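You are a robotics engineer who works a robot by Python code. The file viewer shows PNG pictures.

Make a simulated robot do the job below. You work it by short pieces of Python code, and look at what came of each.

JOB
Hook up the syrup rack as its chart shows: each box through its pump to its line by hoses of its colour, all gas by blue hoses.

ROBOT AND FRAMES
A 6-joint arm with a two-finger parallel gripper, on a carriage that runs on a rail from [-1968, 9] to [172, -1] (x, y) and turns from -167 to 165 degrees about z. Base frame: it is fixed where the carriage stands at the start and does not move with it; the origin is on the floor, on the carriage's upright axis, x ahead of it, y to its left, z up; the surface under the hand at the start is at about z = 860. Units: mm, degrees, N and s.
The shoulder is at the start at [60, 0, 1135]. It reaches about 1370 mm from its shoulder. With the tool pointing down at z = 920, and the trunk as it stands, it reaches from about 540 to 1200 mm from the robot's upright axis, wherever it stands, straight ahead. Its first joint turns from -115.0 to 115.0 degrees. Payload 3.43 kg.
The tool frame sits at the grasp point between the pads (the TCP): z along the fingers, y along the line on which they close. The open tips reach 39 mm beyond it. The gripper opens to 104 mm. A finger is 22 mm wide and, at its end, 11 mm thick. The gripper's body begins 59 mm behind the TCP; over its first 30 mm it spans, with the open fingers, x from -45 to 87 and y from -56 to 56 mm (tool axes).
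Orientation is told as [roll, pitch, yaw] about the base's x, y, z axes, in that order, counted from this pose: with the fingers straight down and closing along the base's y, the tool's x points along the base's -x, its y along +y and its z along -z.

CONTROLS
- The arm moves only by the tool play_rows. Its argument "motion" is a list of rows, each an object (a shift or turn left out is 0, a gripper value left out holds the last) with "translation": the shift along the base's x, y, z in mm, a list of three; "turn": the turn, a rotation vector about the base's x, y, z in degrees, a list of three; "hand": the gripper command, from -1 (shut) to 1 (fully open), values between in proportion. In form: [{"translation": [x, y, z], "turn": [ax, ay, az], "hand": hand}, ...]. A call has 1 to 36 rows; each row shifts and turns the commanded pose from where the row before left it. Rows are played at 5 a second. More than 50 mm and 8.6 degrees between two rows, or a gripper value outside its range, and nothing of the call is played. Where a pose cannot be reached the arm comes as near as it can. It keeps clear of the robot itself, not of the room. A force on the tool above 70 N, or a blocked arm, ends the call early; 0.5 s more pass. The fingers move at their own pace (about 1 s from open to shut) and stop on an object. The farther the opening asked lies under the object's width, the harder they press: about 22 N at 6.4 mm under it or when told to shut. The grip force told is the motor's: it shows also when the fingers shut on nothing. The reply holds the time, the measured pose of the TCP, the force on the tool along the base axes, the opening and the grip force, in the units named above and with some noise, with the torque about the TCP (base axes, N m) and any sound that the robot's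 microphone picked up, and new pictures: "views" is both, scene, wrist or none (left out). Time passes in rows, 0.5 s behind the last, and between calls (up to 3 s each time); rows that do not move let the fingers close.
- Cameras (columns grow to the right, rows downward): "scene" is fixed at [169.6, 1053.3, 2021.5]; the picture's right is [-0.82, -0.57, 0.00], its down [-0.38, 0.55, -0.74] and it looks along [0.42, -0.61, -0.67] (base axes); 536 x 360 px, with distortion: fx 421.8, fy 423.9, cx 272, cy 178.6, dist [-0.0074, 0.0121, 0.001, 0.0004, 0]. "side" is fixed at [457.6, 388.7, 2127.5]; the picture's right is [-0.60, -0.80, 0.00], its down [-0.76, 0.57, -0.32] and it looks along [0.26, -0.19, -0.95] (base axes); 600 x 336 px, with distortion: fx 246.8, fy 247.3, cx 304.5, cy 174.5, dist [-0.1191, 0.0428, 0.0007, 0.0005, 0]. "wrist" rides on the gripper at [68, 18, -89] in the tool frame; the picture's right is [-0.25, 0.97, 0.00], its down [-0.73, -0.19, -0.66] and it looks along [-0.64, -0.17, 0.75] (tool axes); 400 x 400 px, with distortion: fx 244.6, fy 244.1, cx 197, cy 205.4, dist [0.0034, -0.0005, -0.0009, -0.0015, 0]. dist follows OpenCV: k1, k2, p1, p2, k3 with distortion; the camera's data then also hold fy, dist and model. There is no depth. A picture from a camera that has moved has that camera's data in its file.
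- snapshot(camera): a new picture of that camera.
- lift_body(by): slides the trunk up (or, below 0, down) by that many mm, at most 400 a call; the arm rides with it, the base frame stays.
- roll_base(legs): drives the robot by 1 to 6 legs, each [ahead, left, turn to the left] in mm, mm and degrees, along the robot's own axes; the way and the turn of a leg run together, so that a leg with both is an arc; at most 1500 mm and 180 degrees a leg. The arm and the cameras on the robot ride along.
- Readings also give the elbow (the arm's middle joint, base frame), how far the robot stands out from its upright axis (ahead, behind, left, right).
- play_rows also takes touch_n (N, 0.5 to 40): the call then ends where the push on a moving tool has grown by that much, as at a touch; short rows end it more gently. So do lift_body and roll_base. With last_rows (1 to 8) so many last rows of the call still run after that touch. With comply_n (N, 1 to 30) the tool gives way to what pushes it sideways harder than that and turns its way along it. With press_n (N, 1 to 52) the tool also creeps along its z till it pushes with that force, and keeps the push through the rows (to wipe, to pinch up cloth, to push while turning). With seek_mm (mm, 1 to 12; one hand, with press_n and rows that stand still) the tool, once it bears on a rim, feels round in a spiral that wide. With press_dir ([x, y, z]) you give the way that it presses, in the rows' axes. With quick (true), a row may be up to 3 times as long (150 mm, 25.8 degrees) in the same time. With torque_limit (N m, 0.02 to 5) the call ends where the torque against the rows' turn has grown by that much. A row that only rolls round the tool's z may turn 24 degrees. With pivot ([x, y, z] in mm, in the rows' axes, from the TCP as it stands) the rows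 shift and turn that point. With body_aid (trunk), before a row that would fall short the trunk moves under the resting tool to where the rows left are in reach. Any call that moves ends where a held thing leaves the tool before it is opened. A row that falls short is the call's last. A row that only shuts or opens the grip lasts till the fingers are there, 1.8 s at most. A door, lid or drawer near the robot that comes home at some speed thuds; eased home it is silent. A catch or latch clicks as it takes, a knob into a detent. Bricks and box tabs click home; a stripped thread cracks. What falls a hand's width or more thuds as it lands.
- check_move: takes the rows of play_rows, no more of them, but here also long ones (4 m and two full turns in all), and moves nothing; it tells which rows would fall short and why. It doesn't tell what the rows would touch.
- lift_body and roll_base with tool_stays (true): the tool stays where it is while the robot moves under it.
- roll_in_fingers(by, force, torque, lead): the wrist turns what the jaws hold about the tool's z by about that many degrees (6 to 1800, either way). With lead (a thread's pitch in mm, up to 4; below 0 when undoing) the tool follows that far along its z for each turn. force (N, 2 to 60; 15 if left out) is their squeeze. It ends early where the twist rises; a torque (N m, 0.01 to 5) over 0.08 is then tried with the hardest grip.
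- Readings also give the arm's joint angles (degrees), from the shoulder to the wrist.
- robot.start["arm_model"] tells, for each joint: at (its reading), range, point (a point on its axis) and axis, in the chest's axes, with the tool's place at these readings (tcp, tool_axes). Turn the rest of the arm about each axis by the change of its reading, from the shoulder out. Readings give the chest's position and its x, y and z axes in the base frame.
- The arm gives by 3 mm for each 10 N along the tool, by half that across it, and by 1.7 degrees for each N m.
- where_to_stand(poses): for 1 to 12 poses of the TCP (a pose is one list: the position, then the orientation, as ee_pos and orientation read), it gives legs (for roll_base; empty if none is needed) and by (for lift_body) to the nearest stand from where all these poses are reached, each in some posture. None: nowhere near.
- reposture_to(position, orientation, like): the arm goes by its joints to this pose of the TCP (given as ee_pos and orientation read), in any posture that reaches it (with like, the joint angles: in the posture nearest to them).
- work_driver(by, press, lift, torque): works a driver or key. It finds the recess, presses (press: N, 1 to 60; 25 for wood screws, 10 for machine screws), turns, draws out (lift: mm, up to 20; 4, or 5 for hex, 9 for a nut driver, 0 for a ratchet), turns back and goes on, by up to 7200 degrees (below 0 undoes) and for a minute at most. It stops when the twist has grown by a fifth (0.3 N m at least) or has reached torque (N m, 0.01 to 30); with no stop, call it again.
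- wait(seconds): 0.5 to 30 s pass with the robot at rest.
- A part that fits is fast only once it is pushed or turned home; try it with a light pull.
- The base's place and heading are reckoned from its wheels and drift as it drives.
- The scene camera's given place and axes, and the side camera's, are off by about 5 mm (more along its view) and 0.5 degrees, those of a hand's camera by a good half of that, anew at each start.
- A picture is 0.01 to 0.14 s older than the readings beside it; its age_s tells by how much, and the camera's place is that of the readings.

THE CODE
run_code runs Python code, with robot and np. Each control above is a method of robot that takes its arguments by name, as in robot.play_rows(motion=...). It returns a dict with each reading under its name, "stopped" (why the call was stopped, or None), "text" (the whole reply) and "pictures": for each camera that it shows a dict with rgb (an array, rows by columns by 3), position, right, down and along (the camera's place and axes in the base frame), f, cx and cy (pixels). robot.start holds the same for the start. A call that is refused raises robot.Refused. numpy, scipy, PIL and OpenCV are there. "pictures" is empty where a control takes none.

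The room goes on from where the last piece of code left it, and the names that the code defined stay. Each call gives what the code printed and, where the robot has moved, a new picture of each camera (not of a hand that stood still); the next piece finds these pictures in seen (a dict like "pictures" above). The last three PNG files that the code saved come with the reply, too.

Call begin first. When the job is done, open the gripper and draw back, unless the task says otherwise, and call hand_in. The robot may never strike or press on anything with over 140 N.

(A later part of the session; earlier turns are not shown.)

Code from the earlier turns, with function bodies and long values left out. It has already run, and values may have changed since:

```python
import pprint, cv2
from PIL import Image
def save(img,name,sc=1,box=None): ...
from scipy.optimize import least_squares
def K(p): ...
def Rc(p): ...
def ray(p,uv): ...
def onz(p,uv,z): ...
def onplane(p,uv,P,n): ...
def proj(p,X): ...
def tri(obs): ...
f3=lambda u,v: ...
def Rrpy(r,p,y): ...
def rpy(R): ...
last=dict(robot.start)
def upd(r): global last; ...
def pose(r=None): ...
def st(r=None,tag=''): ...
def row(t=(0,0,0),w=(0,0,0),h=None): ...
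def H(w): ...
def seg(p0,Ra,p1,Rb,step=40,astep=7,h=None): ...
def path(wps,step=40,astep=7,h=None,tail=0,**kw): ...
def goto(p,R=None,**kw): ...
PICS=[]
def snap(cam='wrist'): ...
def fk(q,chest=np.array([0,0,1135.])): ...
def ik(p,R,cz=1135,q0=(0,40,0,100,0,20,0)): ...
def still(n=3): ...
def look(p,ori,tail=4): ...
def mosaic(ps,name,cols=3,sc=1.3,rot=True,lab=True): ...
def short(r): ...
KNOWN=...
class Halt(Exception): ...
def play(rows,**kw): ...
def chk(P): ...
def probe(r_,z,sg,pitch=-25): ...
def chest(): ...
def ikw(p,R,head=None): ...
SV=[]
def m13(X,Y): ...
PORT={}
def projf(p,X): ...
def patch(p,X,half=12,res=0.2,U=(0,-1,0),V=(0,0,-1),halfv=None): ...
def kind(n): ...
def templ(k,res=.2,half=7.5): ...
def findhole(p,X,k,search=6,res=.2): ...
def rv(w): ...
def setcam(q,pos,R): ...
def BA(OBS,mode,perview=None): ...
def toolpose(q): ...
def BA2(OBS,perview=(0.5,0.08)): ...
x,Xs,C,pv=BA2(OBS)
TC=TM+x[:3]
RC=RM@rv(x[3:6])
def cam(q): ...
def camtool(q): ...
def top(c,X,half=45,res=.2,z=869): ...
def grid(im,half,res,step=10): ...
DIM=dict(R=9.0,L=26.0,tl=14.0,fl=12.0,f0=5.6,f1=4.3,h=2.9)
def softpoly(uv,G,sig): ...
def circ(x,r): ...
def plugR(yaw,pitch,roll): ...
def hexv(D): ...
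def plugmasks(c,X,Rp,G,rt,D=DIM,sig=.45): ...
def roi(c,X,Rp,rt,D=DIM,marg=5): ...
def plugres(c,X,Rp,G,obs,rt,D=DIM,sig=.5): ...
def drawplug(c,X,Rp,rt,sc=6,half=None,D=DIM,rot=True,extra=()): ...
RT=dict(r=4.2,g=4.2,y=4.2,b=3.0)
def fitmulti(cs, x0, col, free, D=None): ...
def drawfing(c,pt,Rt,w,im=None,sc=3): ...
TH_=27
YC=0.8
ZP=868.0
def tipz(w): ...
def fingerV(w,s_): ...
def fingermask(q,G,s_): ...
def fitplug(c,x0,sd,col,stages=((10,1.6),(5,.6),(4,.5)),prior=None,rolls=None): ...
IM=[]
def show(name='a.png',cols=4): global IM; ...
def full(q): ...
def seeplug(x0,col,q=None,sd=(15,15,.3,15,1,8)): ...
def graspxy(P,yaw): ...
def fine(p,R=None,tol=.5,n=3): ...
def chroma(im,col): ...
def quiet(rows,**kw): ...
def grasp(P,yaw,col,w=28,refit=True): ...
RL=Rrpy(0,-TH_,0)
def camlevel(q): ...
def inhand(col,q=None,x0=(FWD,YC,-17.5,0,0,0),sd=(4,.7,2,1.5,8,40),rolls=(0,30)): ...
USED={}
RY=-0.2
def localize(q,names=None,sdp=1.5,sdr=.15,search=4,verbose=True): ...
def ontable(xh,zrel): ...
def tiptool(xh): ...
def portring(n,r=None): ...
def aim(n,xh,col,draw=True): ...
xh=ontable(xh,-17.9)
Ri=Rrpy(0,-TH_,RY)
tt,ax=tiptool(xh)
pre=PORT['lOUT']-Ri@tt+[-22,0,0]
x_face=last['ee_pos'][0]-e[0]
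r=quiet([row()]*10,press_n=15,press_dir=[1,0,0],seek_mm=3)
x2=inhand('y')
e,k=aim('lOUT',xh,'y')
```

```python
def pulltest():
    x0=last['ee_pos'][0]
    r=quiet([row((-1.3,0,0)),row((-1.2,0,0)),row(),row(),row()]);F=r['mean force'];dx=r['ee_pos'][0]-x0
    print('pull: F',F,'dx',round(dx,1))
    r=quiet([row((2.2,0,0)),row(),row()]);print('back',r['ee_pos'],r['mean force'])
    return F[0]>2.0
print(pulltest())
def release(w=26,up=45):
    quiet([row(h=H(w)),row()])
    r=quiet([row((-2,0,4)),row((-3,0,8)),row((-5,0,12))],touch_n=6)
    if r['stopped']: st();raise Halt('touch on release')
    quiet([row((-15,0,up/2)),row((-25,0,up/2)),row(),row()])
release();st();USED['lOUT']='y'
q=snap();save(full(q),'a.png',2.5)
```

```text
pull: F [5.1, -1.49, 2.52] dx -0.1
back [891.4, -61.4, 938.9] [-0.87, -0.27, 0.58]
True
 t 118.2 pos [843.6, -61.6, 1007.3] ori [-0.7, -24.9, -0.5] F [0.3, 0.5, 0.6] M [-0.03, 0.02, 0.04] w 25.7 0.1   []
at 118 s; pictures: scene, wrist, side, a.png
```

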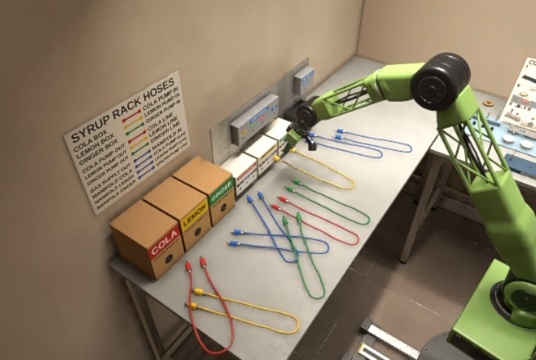

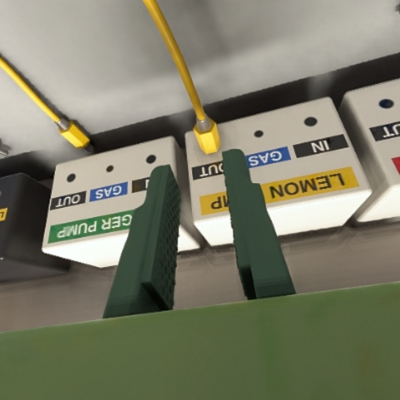

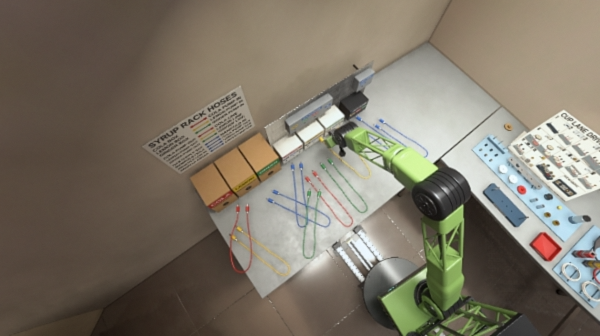

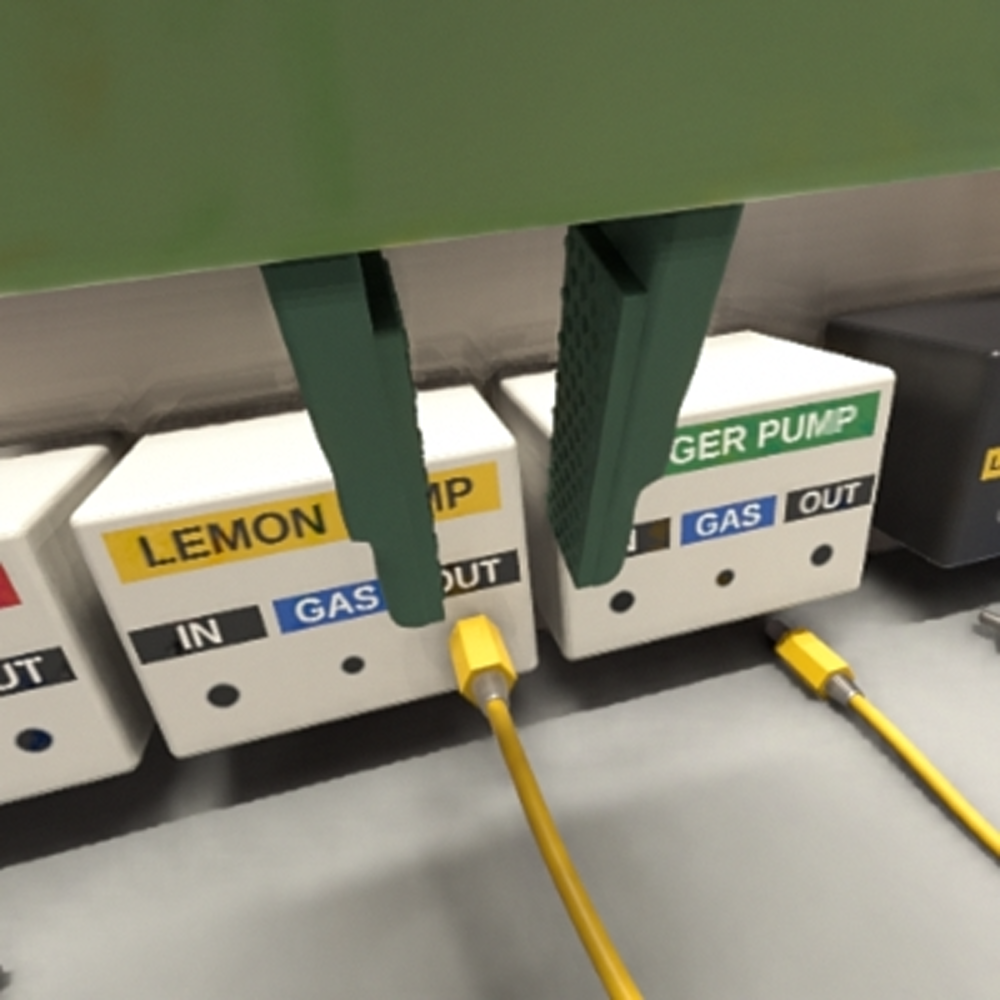

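```python
def seatfit(n,col,q=None):
    q=q or snap();p,R,c,k=localize(q,verbose=False)
    x,e=fitplug(c,[*(PORT[n]-[13,0,0]),0,0,0],(4,2,.02,3,3,40),col,stages=((6,1.),(4,.5)),rolls=(0,30))
    IM.append(drawplug(c,x[:3],plugR(*x[3:]),RT[col]));print('seat',n,'gap',round(PORT[n][0]-13-x[0],1),'dy,dz',x[1:3]-PORT[n][1:],'ang',x[3:],round(e,3));return x
seatfit('lOUT','y',PICS[-1]);show('b.png')
def tmap(c,x0=420,x1=1000,y0=-620,y1=760,res=1.0,z=865):
    ys=np.arange(y1,y0,-res);xs=np.arange(x1,x0,-res);Y,X=np.meshgrid(ys,xs);P=np.stack([X,Y,np.full_like(X,z,dtype=float)],-1)
    uv=projf(c,P).astype(np.float32);bad=((P-c['position'])@Rc(c))[...,2]<10;uv[bad]=-10
    im=cv2.remap(c['rgb'],uv[...,0],uv[...,1],cv2.INTER_CUBIC)
    st_=100 if res>.6 else 50
    for y in range(int(np.ceil(y0/st_))*st_,int(y1),st_):
        k=int((y1-y)/res)
        if k<im.shape[1]: im[::5,k]=(255,255,255);cv2.putText(im,str(y),(k+2,12),0,.42,(255,0,255),1)
    for x in range(int(np.ceil(x0/st_))*st_,int(x1),st_):
        k=int((x1-x)/res)
        if k<im.shape[0]: im[k,::5]=(255,255,255);cv2.putText(im,str(x),(2,k-2),0,.42,(255,0,255),1)
    return im
def overview(name='a.png'):
    a=snap('scene');b=snap('side');Image.fromarray(np.vstack([tmap(a),tmap(b)])).save(name)
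goto([740,-300,1130],Rrpy(0,-5,0),h=1,tail=3)
overview()
q=snap();Image.fromarray(tmap(cam(q),500,950,-560,0,.5)).save('c.png')
```

```text
seat lOUT gap -0.9 dy,dz [0. 0.] ang [-0.3 -1.8 -1.8] 0.076
at 121 s; pictures: scene, wrist, side, b.png, a.png, c.png
```

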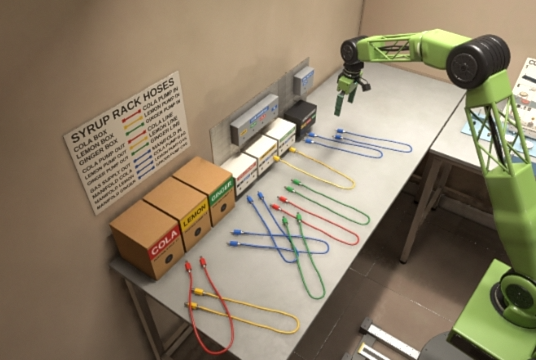

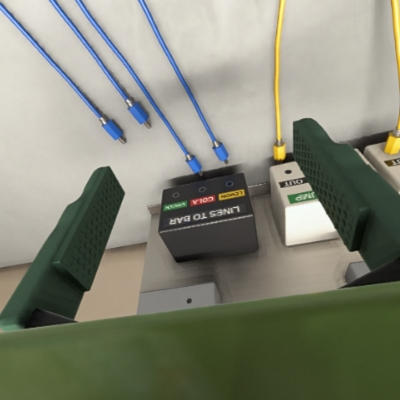

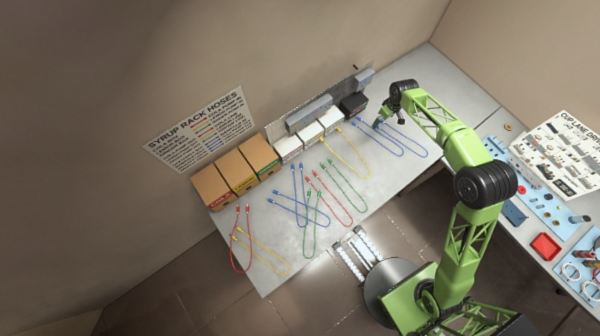

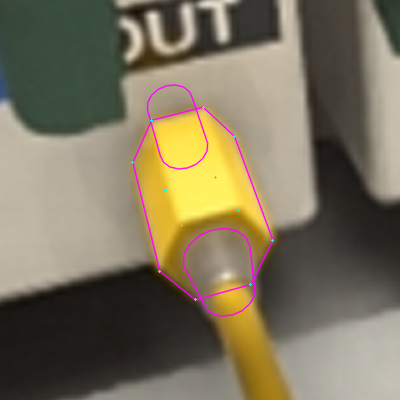

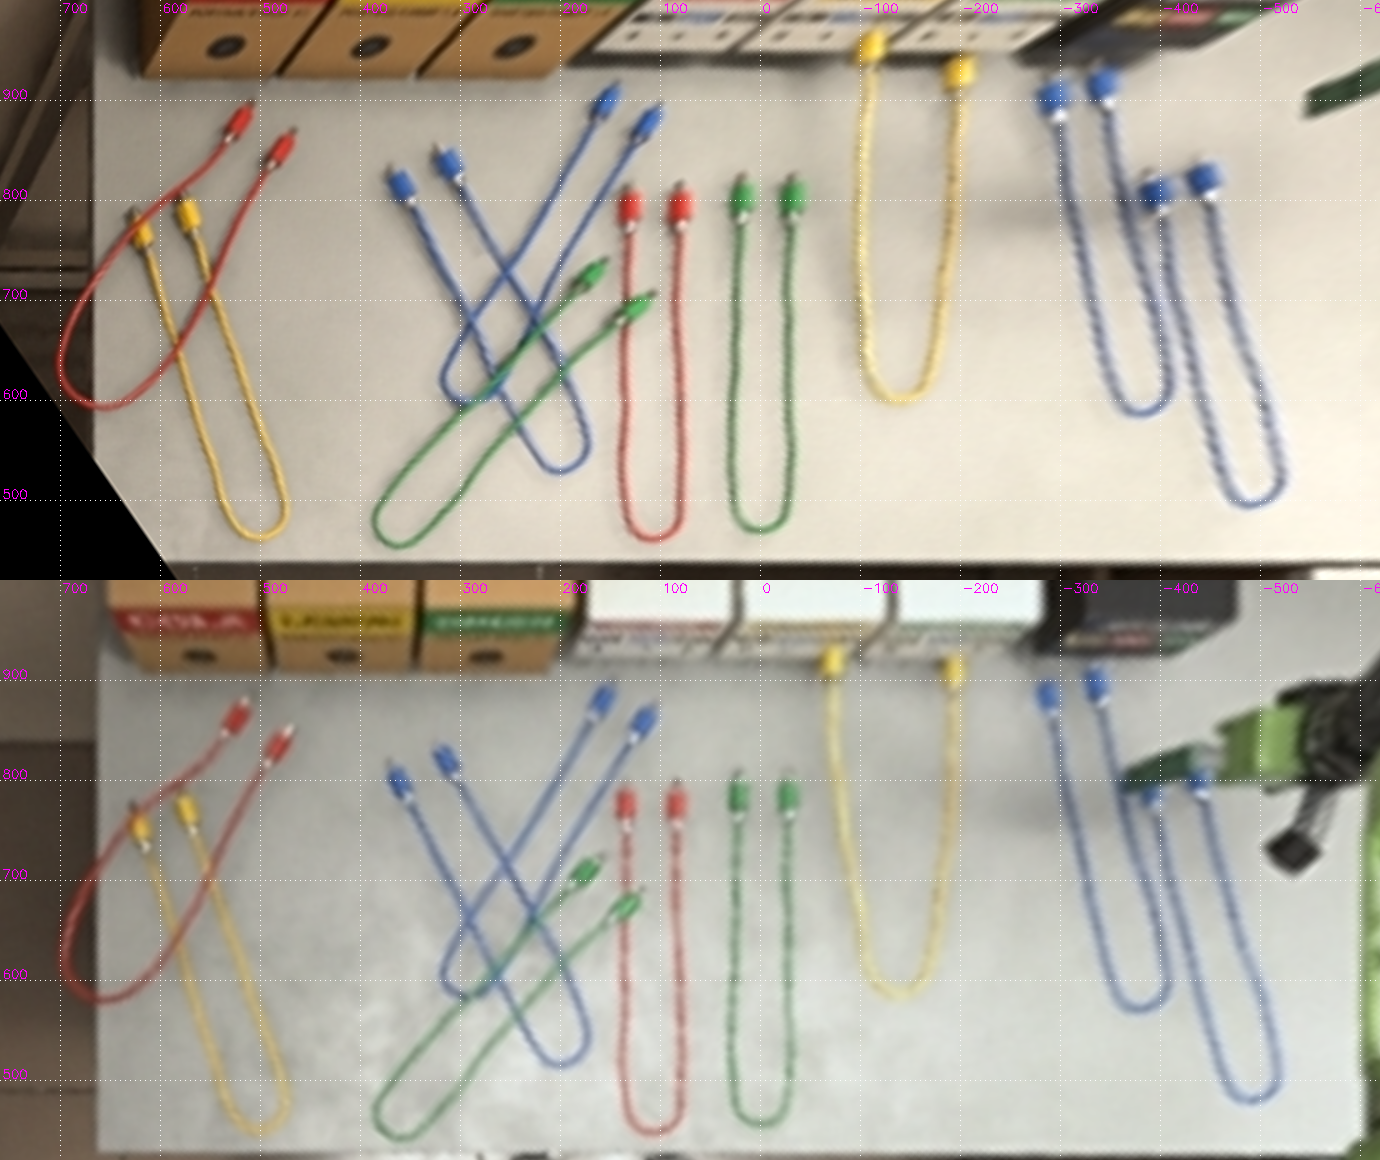

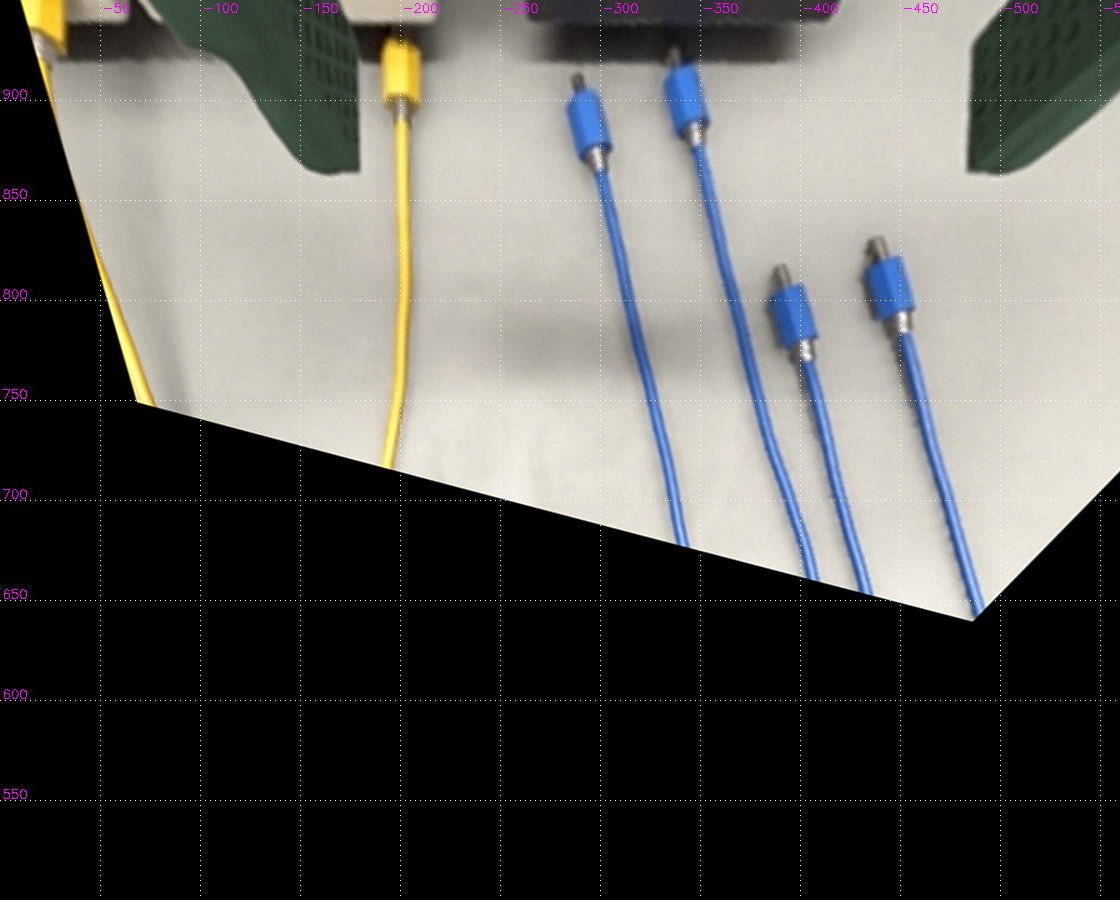

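```python
def dirv(yaw): a=np.radians(yaw);return np.array([np.cos(a),np.sin(a)])
def hover(P,yaw,z=920,w=30,zt=None,back=0):
    g=graspxy(P,yaw)-back*dirv(yaw);Rg=Rrpy(0,-TH_,yaw);p,R=pose();zt=zt or max(p[2],990)
    b=g-15*dirv(yaw)
    wps=[([p[0],p[1],zt],None)] if p[2]<zt-5 else []
    path(wps+[([b[0],b[1],min(zt,1010)],Rg),([g[0],g[1],z],Rg,20)],h=H(w),tail=3)
def grasp(P,yaw,col,w=28,refit=True,back=0):
    Rg=Rrpy(0,-TH_,yaw);g=graspxy(P,yaw)-back*dirv(yaw);zt=860.2+tipz(w)*np.cos(np.radians(TH_))+11*np.sin(np.radians(TH_))
    p,R=pose();goto([g[0],g[1],max(p[2]-5,zt+22)],Rg,h=H(w),tail=2,step=15)
    p,R=pose();rows=seg(p,R,np.array([g[0],g[1],zt+5]),Rg,step=5)
    r=quiet(rows+[row()]*2,touch_n=4)
    if r['stopped']: st();raise Halt('touch on the way down')
    d=np.zeros(2)
    if refit:
        P2,e=seeplug(P,col,sd=(4,4,.05,6,1,8));g=graspxy(P2,yaw)-back*dirv(yaw);p,R=pose();d=g-p[:2];print('corr',d)
        if np.linalg.norm(d)>4: d*=4/np.linalg.norm(d)
    r=quiet([row((d[0],d[1],-1))]+[row((0,0,-1.2))]*7,touch_n=2.5);z0=r['ee_pos'][2];print('down',z0,'touch' if r['stopped'] else 'no touch')
    dz=(tipz(w)-tipz(18))*np.cos(np.radians(TH_))-.3
    r=quiet([row((0,0,-dz),h=H(19)),row(h=H(8)),row(),row()]);st(tag='grip')
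    return r
def putdown(xy,yaw,w=28,zc=None,up=40):
    Rg=Rrpy(0,-TH_,yaw);g=graspxy(np.array(xy,float),yaw);p,R=pose()
    goto([g[0],g[1],zc or p[2]],Rg,step=20,tail=1);goto([g[0],g[1],894],Rg,step=12,tail=1)
    r=quiet([row((0,0,-1.5))]*7,touch_n=2.5);print('put',r['ee_pos'],'touch' if r['stopped'] else 'no touch')
    quiet([row((0,0,2.8),h=H(w)),row(),row()]);d=dirv(yaw)
    quiet([row((0,0,8)),row((0,0,12)),row((-5*d[0],-5*d[1],up-20)),row(),row()])
P=np.array([912,-201,0.])
hover(P,0,back=12,z=918);st()
P,e=seeplug(P,'y',sd=(15,15,.05,15,1,8));IM.append(full(PICS[-1]));show()
```

```text
t 123.5 pos [889.7, -200.6, 918.9] ori [0.1, -26.7, -0.2] F [-0.5, 0.9, 0.1] M [0.02, 0.02, -0.01] w 30.2 0.1   []
plug [ 910.9 -200.1  868.     2.    -2.8    0.2] err 0.108
at 124 s; pictures: scene, wrist, side, a.png
```

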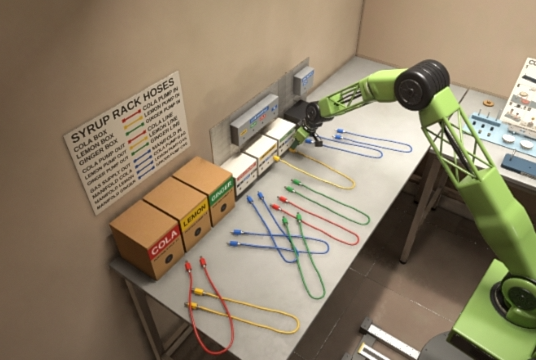

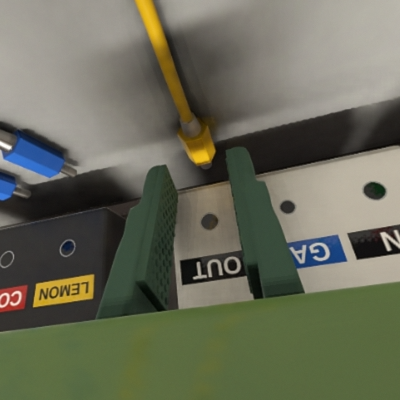

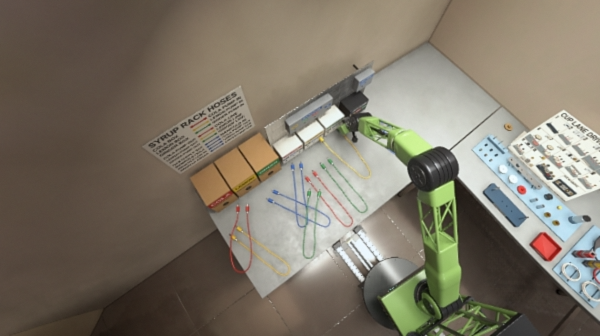

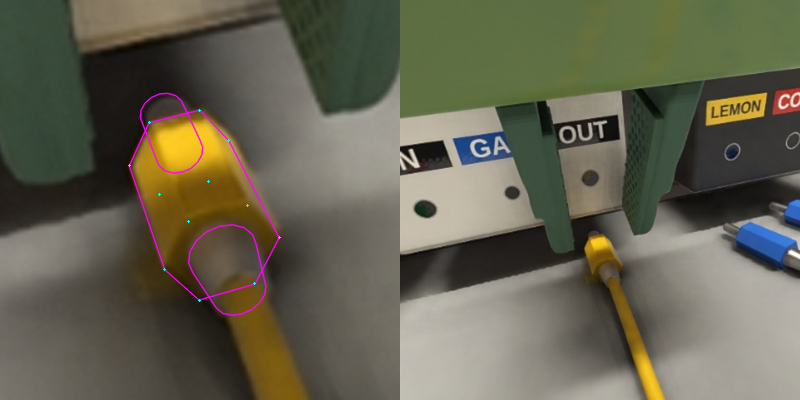

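```python
p,R=pose()
r=quiet(seg(p,R,np.array([888,P[1]-YC,897]),R,step=5,h=H(28))+[row((3,0,-2)),row((3,0,-2))]+[row((0,0,-1.2))]*7,touch_n=3);st()
r=quiet([row((0,0,-1.8),h=H(19)),row(h=H(8)),row(),row()]);st()
r=quiet([row((-5,0,1)),row((-10,0,2)),row((-15,0,3)),row((-15,-3,3)),row(),row()]);st()
IM.append(full(snap()))
putdown((825,-207),0)
goto([760,-260,1000],Rrpy(0,-TH_,0),tail=3);q=snap();IM.append(full(q))
P,e=seeplug([831,-207,0],'y',q,sd=(15,15,.05,15,1,8));show()
```

```text
t 126.7 pos [893.9, -201.2, 887.8] ori [0.1, -26.7, -0.2] F [0.0, -0.1, 0.0] M [0.01, 0.04, -0.01] w 27.9 0.1 STOP: stopped in row 14: the force on the tool changed by as much as was asked; the commanded pose now lies on the row's line, as far along as the tool got []
 t 127.8 pos [893.8, -202.0, 887.5] ori [0.1, -26.7, -0.2] F [1.4, -0.3, 3.0] M [0.0, -0.01, -0.02] w 18.3 20.1   []
 t 129.1 pos [850.2, -204.6, 894.1] ori [0.1, -26.7, -0.2] F [0.6, 0.3, 0.1] M [0.04, 0.0, 0.02] w 18.3 20.7   []
put [814.4, -209.0, 886.2] touch
plug [ 839.4 -211.9  868.   -22.1  -29.7    7.1] err 0.409
at 136 s; pictures: scene, wrist, side, a.png
```

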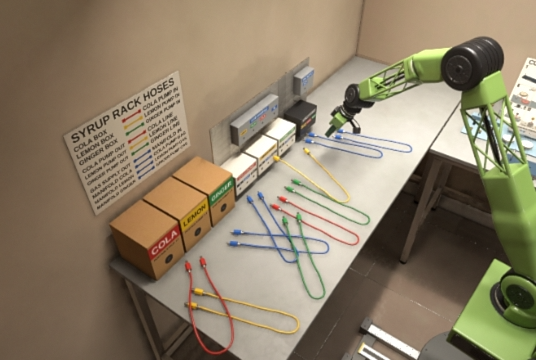

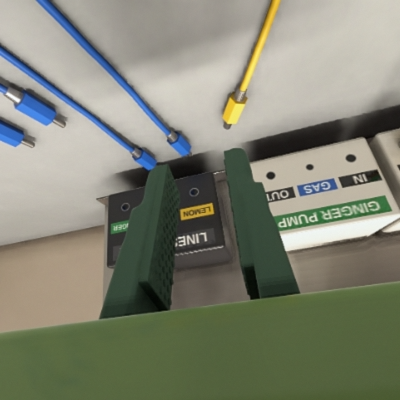

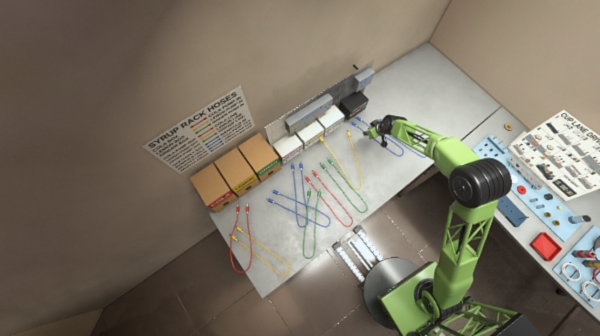

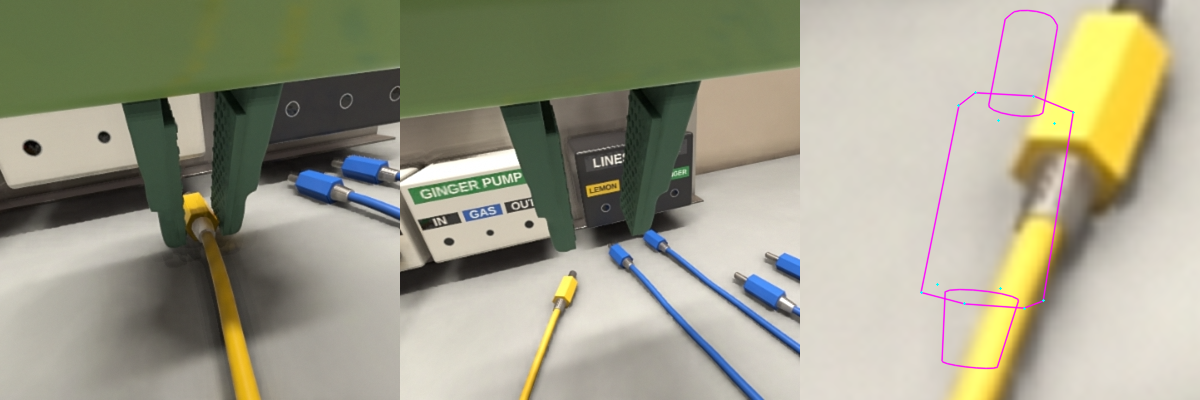

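```python
THR=dict(y=55,r=60,g=38,b=45)
def colmask(im,col):
    hsv=cv2.cvtColor(im,cv2.COLOR_RGB2HSV);h,s_,v=[hsv[...,i].astype(int) for i in range(3)]
    m={'y':(h>=18)&(h<=35)&(s_>130),'r':((h<=7)|(h>=170))&(s_>130),'g':(h>=55)&(h<=80)&(s_>105),'b':(h>=100)&(h<=120)&(s_>110)}[col]
    return (m&(v>30)).astype(np.uint8)
def findplug(q,xy,col,rad=60,yaw=None,z=ZP,dyaw=180,sd=(15,15,.05,20,1,8)):
    c=cam(q);im,P,uv=patch(c,[xy[0],xy[1],z],rad+25,.5,U=(0,-1,0),V=(-1,0,0))
    m=colmask(im,col);G=uv.reshape(-1,2)
    for s_ in(-1,1): m[(fingermask(q,G,s_)[1]<0).reshape(m.shape)]=0
    m=cv2.morphologyEx(m,cv2.MORPH_OPEN,cv2.getStructuringElement(cv2.MORPH_ELLIPSE,(23,23)))
    n,lab,stt,cen=cv2.connectedComponentsWithStats(m)
    cand=[P[int(cen[i][1]),int(cen[i][0])] for i in range(1,n) if stt[i,4]>700]
    if not cand: IM.append(im);raise Halt('no plug found')
    X=min(cand,key=lambda X:np.linalg.norm(X[:2]-xy[:2]))
    ch=cv2.GaussianBlur(chroma(c['rgb'],col),(0,0),1);u0=projf(c,X);hw=int(40*245/np.linalg.norm(X-c['position']))
    a,b=np.meshgrid(np.arange(int(u0[0])-hw,int(u0[0])+hw),np.arange(int(u0[1])-hw,int(u0[1])+hw));G=np.c_[a.ravel(),b.ravel()]
    G=G[(G>=0).all(1)&(G<400).all(1)][::2];ob=ch[G[:,1],G[:,0]];sc=[]
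    yaws=np.arange(-180,180,15.) if yaw is None else yaw+np.arange(-dyaw,dyaw+1,10.)
    for yw in yaws:
        faces,fer,tip,hose,*_=plugmasks(c,X,plugR(yw,0,0),G.astype(float),RT[col],DIM,1.2)
        sc.append(np.corrcoef(faces.sum(0)+hose,ob)[0,1])
    yw=yaws[int(np.argmax(sc))]
    x,e=fitplug(c,[X[0],X[1],z,yw,0,0],sd,col,stages=((7,1.2),(4,.5)))
    IM.append(drawplug(c,x[:3],plugR(*x[3:]),RT[col]));print('plug',x,'err',round(e,3))
    return np.array([x[0],x[1],x[3]]),e
P,e=findplug(q,np.array([850,-215]),'y')
upd(robot.wait(seconds=15));q=snap()
P,e=findplug(q,np.array([850,-215]),'y')
Pb,e=findplug(q,np.array([885,-295]),'b');show('b.png');overview()
```

```text
plug [ 852.4 -227.4  868.   -25.4   -2.7    7.3] err 0.074
plug [ 852.6 -227.3  868.   -25.7   -3.     7. ] err 0.077
plug [ 885.4 -294.6  868.    15.3   -4.4  -11.2] err 0.083
at 151 s; pictures: scene, wrist, side, b.png, a.png
```

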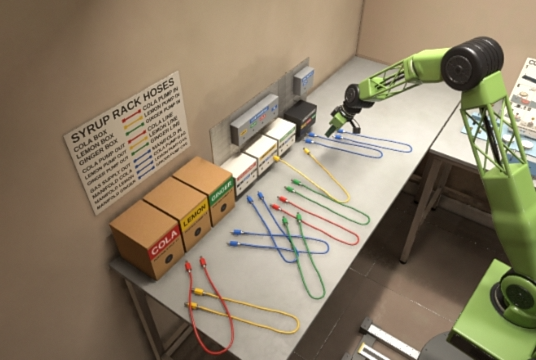

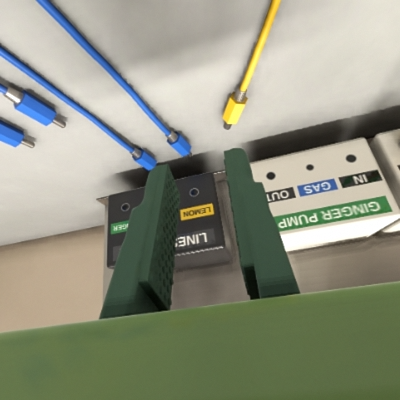

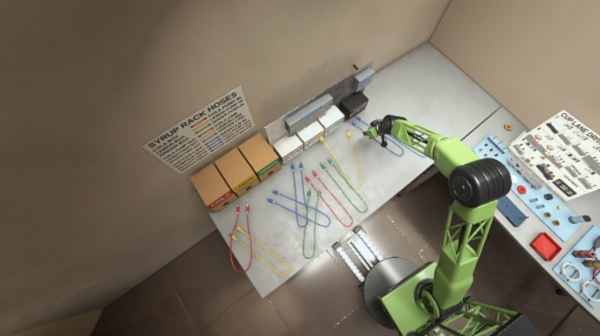

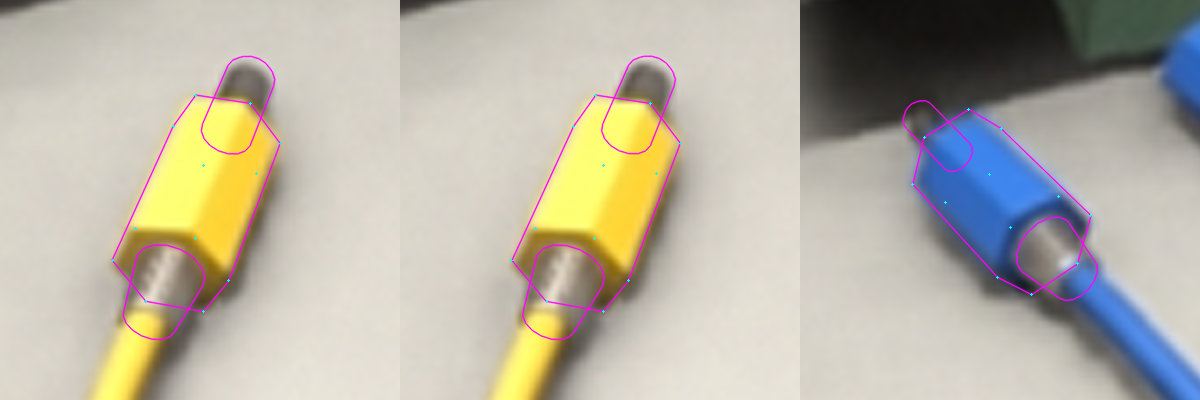

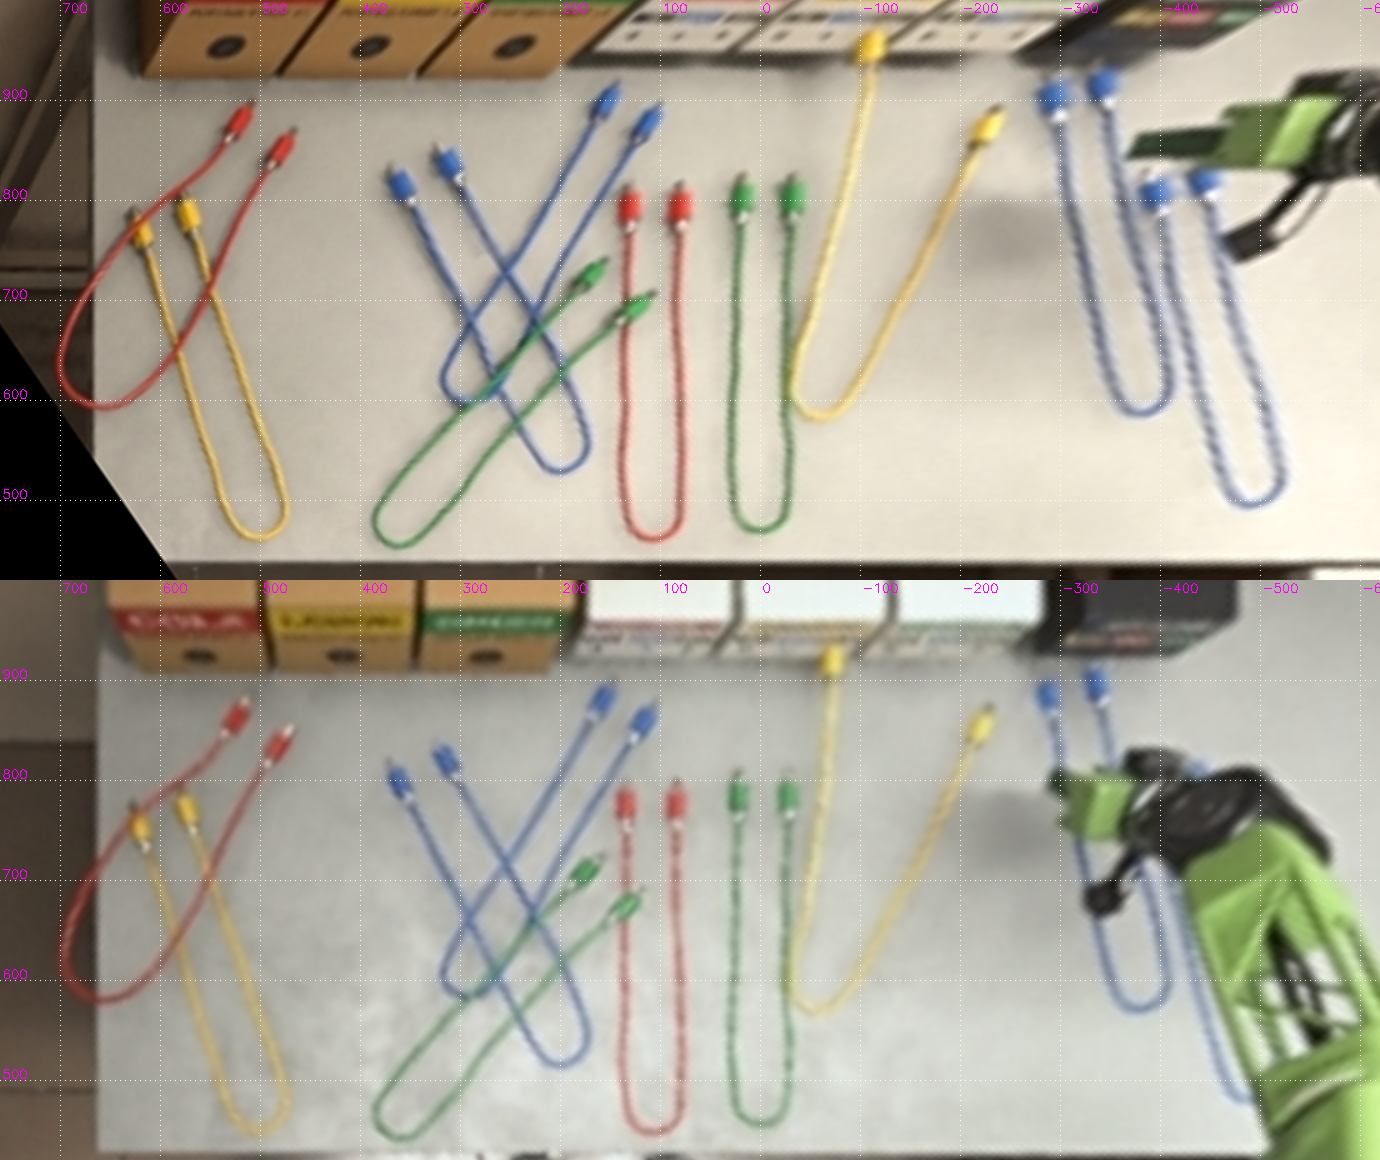

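```python
LAB={};ims=[]
def bodymask(uv): return uv[...,1]>(322-0.105*uv[...,0])-4
def visible(q,uv):
    G=uv.reshape(-1,2)
    return (G.min()>3 and G.max()<396 and not bodymask(G).any() and min(fingermask(q,G,1)[1].min(),fingermask(q,G,-1)[1].min())>1.5)
def labdz(n): return 23 if n[0] in 'ms' else (22 if n[0]=='L' else 20)
def mklabel(n,views,dz,hw=18,hv=9):
    X=PORT[n]+[0,0,dz];best=None
    for q,c in views:
        im,P,uv=patch(c,X,hw,.25,halfv=hv)
        if ((X-c['position'])@Rc(c))[2]<30 or not visible(q,uv[::6,::6]): continue
        area=np.linalg.norm(uv[0,0]-uv[-1,0])*np.linalg.norm(uv[0,0]-uv[0,-1])
        if best is None or area>best[0]: best=(area,im)
    LAB[n]=dict(dz=dz,hw=hw,hv=hv,T=cv2.GaussianBlur(best[1].min(2).astype(np.float32) if n not in('Llem','mLem') else best[1][...,1].astype(np.float32),(0,0),1));return best[1]
for n in PORT: ims.append(mklabel(n,[(q,C[q['id']]) for q in SV],labdz(n)))
mosaic(ims,'a.png',6,1.5,rot=False)
def findlabel(c,q,n,search=4):
    L=LAB[n];X=PORT[n]+[0,0,L['dz']]
    if ((X-c['position'])@Rc(c))[2]<30: return None,0
    if not visible(q,patch(c,X,L['hw'],1.5,halfv=L['hv'])[2]): return None,0
    im,P,uv=patch(c,X,L['hw']+search,.25,halfv=L['hv']+search)
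    g=(im.min(2) if n not in('Llem','mLem') else im[...,1]).astype(np.float32)
    m=cv2.matchTemplate(g,L['T'],cv2.TM_CCOEFF_NORMED);i,j=np.unravel_index(m.argmax(),m.shape)
    if not(0<i<m.shape[0]-1 and 0<j<m.shape[1]-1): return None,0
    di=.5*(m[i-1,j]-m[i+1,j])/(m[i-1,j]-2*m[i,j]+m[i+1,j]);dj=.5*(m[i,j-1]-m[i,j+1])/(m[i,j-1]-2*m[i,j]+m[i,j+1])
    Xh=P[i+L['T'].shape[0]//2,j+L['T'].shape[1]//2]+.25*np.array([0,-dj,-di]);return projf(c,Xh),float(m[i,j])
def marks(q,c,search=4):
    ob=[]
    for n in PORT:
        if np.linalg.norm(PORT[n]-c['position'])>340: continue
        if n not in USED:
            uv,sc,Xh=findhole(c,PORT[n],kind(n),search)
            if uv is not None and sc>(0.55 if kind(n)=='ring' else 0.93) and not bodymask(uv):
                if min(fingermask(q,uv[None],1)[1][0],fingermask(q,uv[None],-1)[1][0])>1700/np.linalg.norm(PORT[n]-c['position'])-1: ob.append((n,PORT[n],uv,.2 if kind(n)=='ring' else .1))
        if n in LAB:
            uv,sc=findlabel(c,q,n,search)
            if uv is not None and sc>.8: ob.append((n+'*',PORT[n]+[0,0,LAB[n]['dz']],uv,.2))
    return ob
def localize(q,sdp=1.5,sdr=.15,search=4,verbose=True):
    c=cam(q);ob=marks(q,c,search);pt,Rt=toolpose(q)
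    def mk(x):
        R=rv(x[3:])@Rt;p=pt+x[:3];return p,R,setcam(q,p+R@TC,R@RC)
    def f(x):
        c=mk(x)[2];return np.concatenate([(projf(c,X)-uv)/s_ for n,X,uv,s_ in ob]+[x[:3]/sdp,x[3:]/sdr])
    s_=least_squares(f,np.zeros(6),loss='soft_l1',f_scale=2)
    if verbose: print('loc',' '.join(o[0] for o in ob),'d',np.round(s_.x,2).tolist(),'res',round(float(np.abs(s_.fun[:-6]).max()),1) if ob else None)
    return mk(s_.x)+(len(ob),)
for i in (27,31,24,28): localize(PICS[i])
def turn_to(h):
    d=h-last['robot x, y, heading'][2]
    if abs(d)<.5: return
    r=upd(robot.roll_base(legs=[[0,0,float(d)]]));print('heading',r['robot x, y, heading'],r['stopped'] or '',{k:r[k] for k in r if k not in KNOWN})
goto([780,-200,1020],Rrpy(0,-TH_,0),h=1,tail=2)
turn_to(-14)
for p in ((820,-330,980),(820,-170,980),(820,0,990)):
    q=look(p,(0,-TH_,0));localize(q,sdp=5,sdr=.5,search=10)
```

```text
loc gIN gGAS gGAS* gOUT gOUT* Lcol d [-0.39, -0.65, 0.01, -0.0, 0.0, -0.04] res 0.1
loc lIN lIN* lGAS lGAS* lOUT* gOUT d [0.38, -0.44, 0.41, 0.02, -0.01, -0.01] res 0.3
loc Llem Lcol Lcol* Lgin Lgin* d [0.11, 0.91, 0.13, 0.01, -0.0, 0.01] res 0.2
loc lIN lIN* lGAS lGAS* lOUT* gIN gIN* gGAS gGAS* gOUT gOUT* mCol mIN mIN* d [-0.61, -0.22, 0.07, -0.03, 0.03, -0.06] res 0.6
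heading [-136.4, 0.2, -13.8]  {}
loc gOUT Llem Llem* Lcol Lcol* Lgin Lgin* d [0.26, 0.05, 0.55, -0.04, -0.07, 0.03] res 0.4
loc gIN gIN* gGAS gGAS* gOUT gOUT* Lcol Lgin d [0.49, 0.1, -0.31, -0.01, -0.01, -0.01] res 0.3
loc lIN lIN* lGAS lGAS* lOUT* gGAS gOUT gOUT* d [0.57, -0.19, -0.58, -0.01, -0.04, -0.02] res 0.2
at 158 s; pictures: scene, wrist, side, a.png
```

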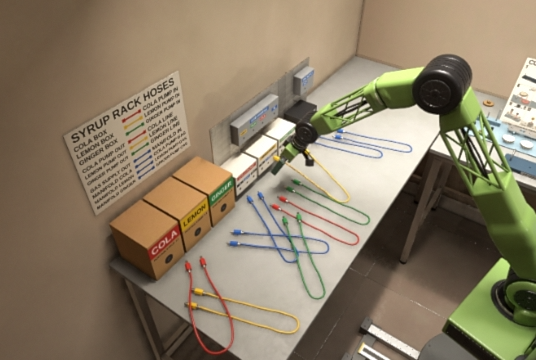

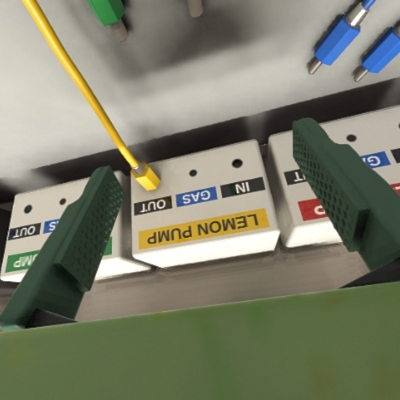

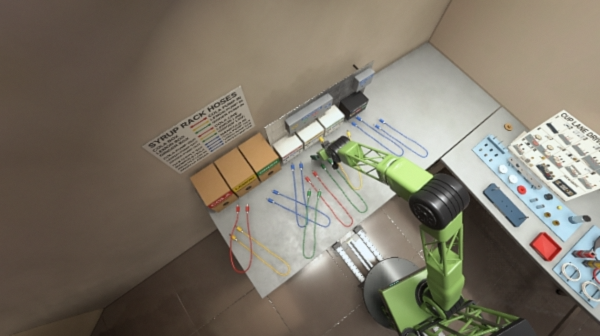

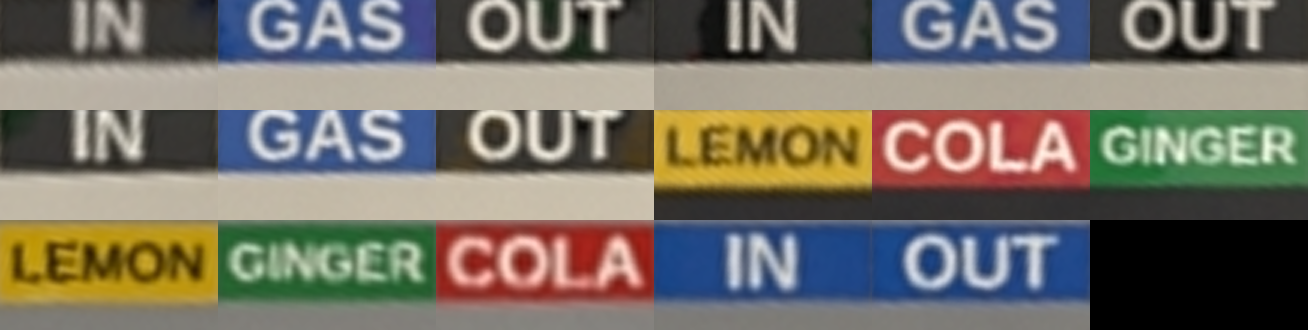

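```python
def standoff(g,yaw,w):
    a=np.radians(yaw);xm=g[0]+(tipz(w)*.454+9.8)*np.cos(a)+(w/2+11)*abs(np.sin(a))
    return max(0,xm-909)/max(np.cos(a),.5)
def hover(P,yaw,z=920,w=30,zt=None,back=0):
    g=graspxy(P,yaw)-back*dirv(yaw);g=g-standoff(g,yaw,w)*dirv(yaw);Rg=Rrpy(0,-TH_,yaw);p,R=pose();zt=zt or max(p[2],990)
    b=g-15*dirv(yaw)
    wps=[([p[0],p[1],zt],None)] if p[2]<zt-5 else []
    path(wps+[([b[0],b[1],min(zt,1010)],Rg),([g[0],g[1],z],Rg,20)],h=H(w),tail=3)
def grasp(P,yaw,col,w=28,refit=True,back=0,zmin=None):
    global ZREL
    Rg=Rrpy(0,-TH_,yaw);g=graspxy(P,yaw)-back*dirv(yaw);zt=860.2+tipz(w)*np.cos(np.radians(TH_))+11*np.sin(np.radians(TH_))
    so=standoff(g,yaw,w);g0=g-so*dirv(yaw)
    p,R=pose();goto([g0[0],g0[1],max(p[2]-5,zt+22)],Rg,h=H(w),tail=2,step=15)
    p,R=pose()
    rows=seg(p,R,np.array([g0[0],g0[1],zt+(8 if so else 5)]),Rg,step=5)
    if so: rows+=seg(np.array([g0[0],g0[1],zt+8]),Rg,np.array([g[0],g[1],zt+5]),Rg,step=4)
    r=quiet(rows+[row()]*2,touch_n=4)
    if r['stopped']: st();raise Halt('touch on the way down')
    d=np.zeros(2)
    if refit:
        P2,e=seeplug(P,col,sd=(4,4,.05,6,.3,8));g=graspxy(P2,yaw)-back*dirv(yaw);p,R=pose();d=g-p[:2];print('corr',d)
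        if np.linalg.norm(d)>3: d*=3/np.linalg.norm(d)
    r=quiet([row((d[0],d[1],-1))]+[row((0,0,-1.2))]*7,touch_n=2.5);z0=r['ee_pos'][2];print('down',z0,'touch' if r['stopped'] else 'no touch')
    dz=(tipz(w)-tipz(18))*np.cos(np.radians(TH_))-.3
    r=quiet([row((0,0,-dz),h=H(19)),row(h=H(8)),row(),row()]);st(tag='grip')
    if not 14<r['grip_width']<19.6: raise Halt('odd grip width')
    return r
def lift(h=55,back=25):
    yaw=last['orientation'][2];d=dirv(yaw)
    quiet([row((*(-.3*back*d),2)),row((*(-.3*back*d),8)),row((*(-.2*back*d),(h-10)/2)),row((*(-.2*back*d),(h-10)/2)),row(),row()])
P=np.array([900,-341,15.])
hover(P,8)
P,e=findplug(snap(),P,'b',yaw=15,dyaw=20)
grasp(P,8,'b');lift();xh=inhand('b');IM.append(full(PICS[-1]));show()
```

```text
plug [ 899.1 -342.   868.    14.2   -5.1   -2.1] err 0.113
plug [ 898.1 -342.1  868.    15.2   -4.5   -0.3] err 0.149
corr [-1.5 -0.1]
down 887.5 touch
grip t 166.8 pos [889.0, -344.5, 886.9] ori [0.2, -27.3, 8.0] F [0.5, -0.3, 1.4] M [0.03, -0.07, 0.02] w 18.3 22.1   []
inhand [  8.1   0.6 -17.6   0.4  -3.2  -0.9] err 0.144 w 18.3
at 168 s; pictures: scene, wrist, side, a.png
```

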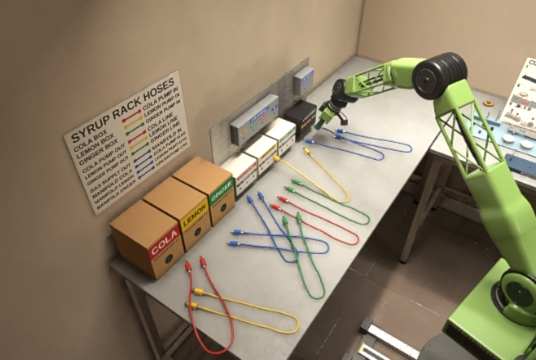

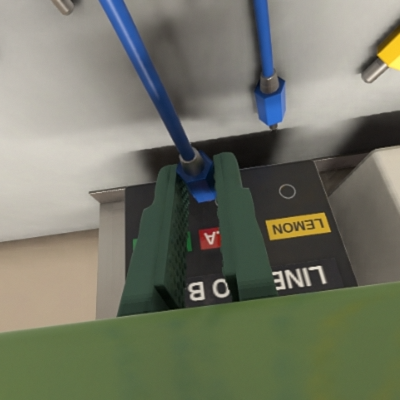

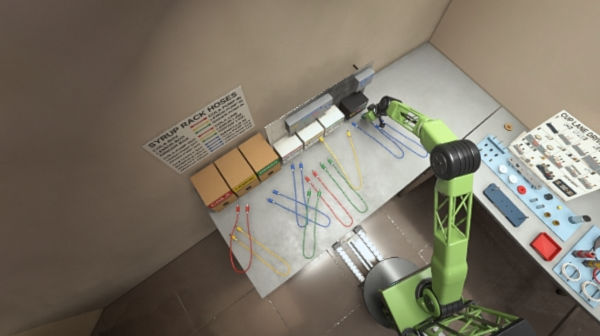

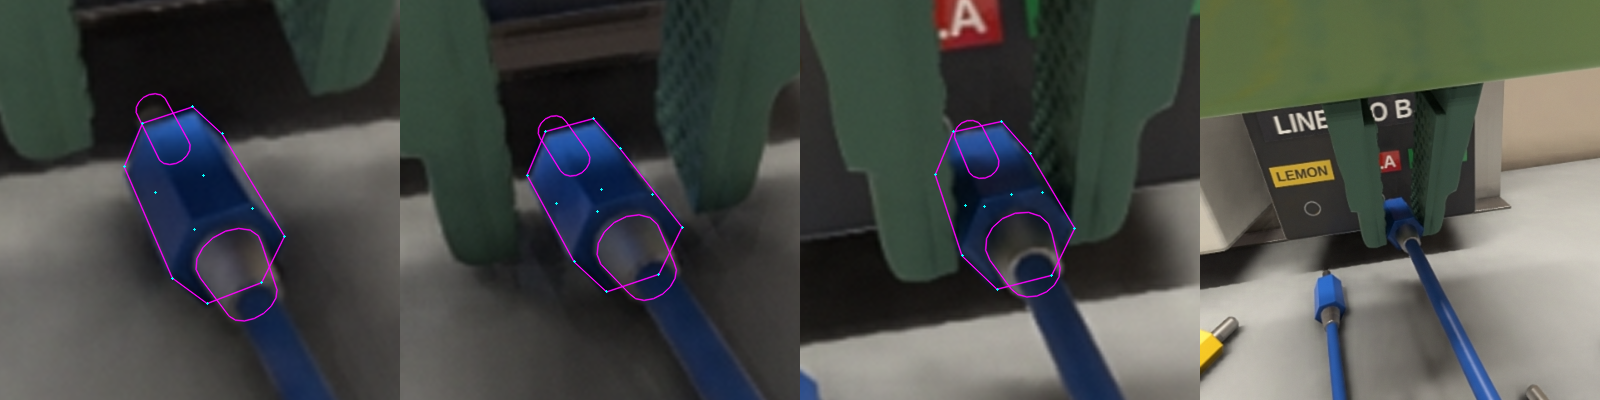

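```python
path([([850,-360,1060],Rrpy(0,-TH_,0)),([870,-480,1060],None),([900,-590,1040],Rrpy(0,-TH_,-5))],step=20,tail=3);st();print(last['joint angles'])
overview();q=snap('scene');save(q['rgb'],'b.png',5,(270,70,450,200))
```

```text
t 172.9 pos [900.8, -585.7, 1040.3] ori [-0.2, -27.0, -4.7] F [0.9, -0.3, -0.8] M [0.01, -0.03, -0.02] w 18.3 21.3   []
[18.8, 53.9, 0.0, 48.9, 15.1, 53.8, -34.3]
at 173 s; pictures: scene, wrist, side, a.png, b.png
```

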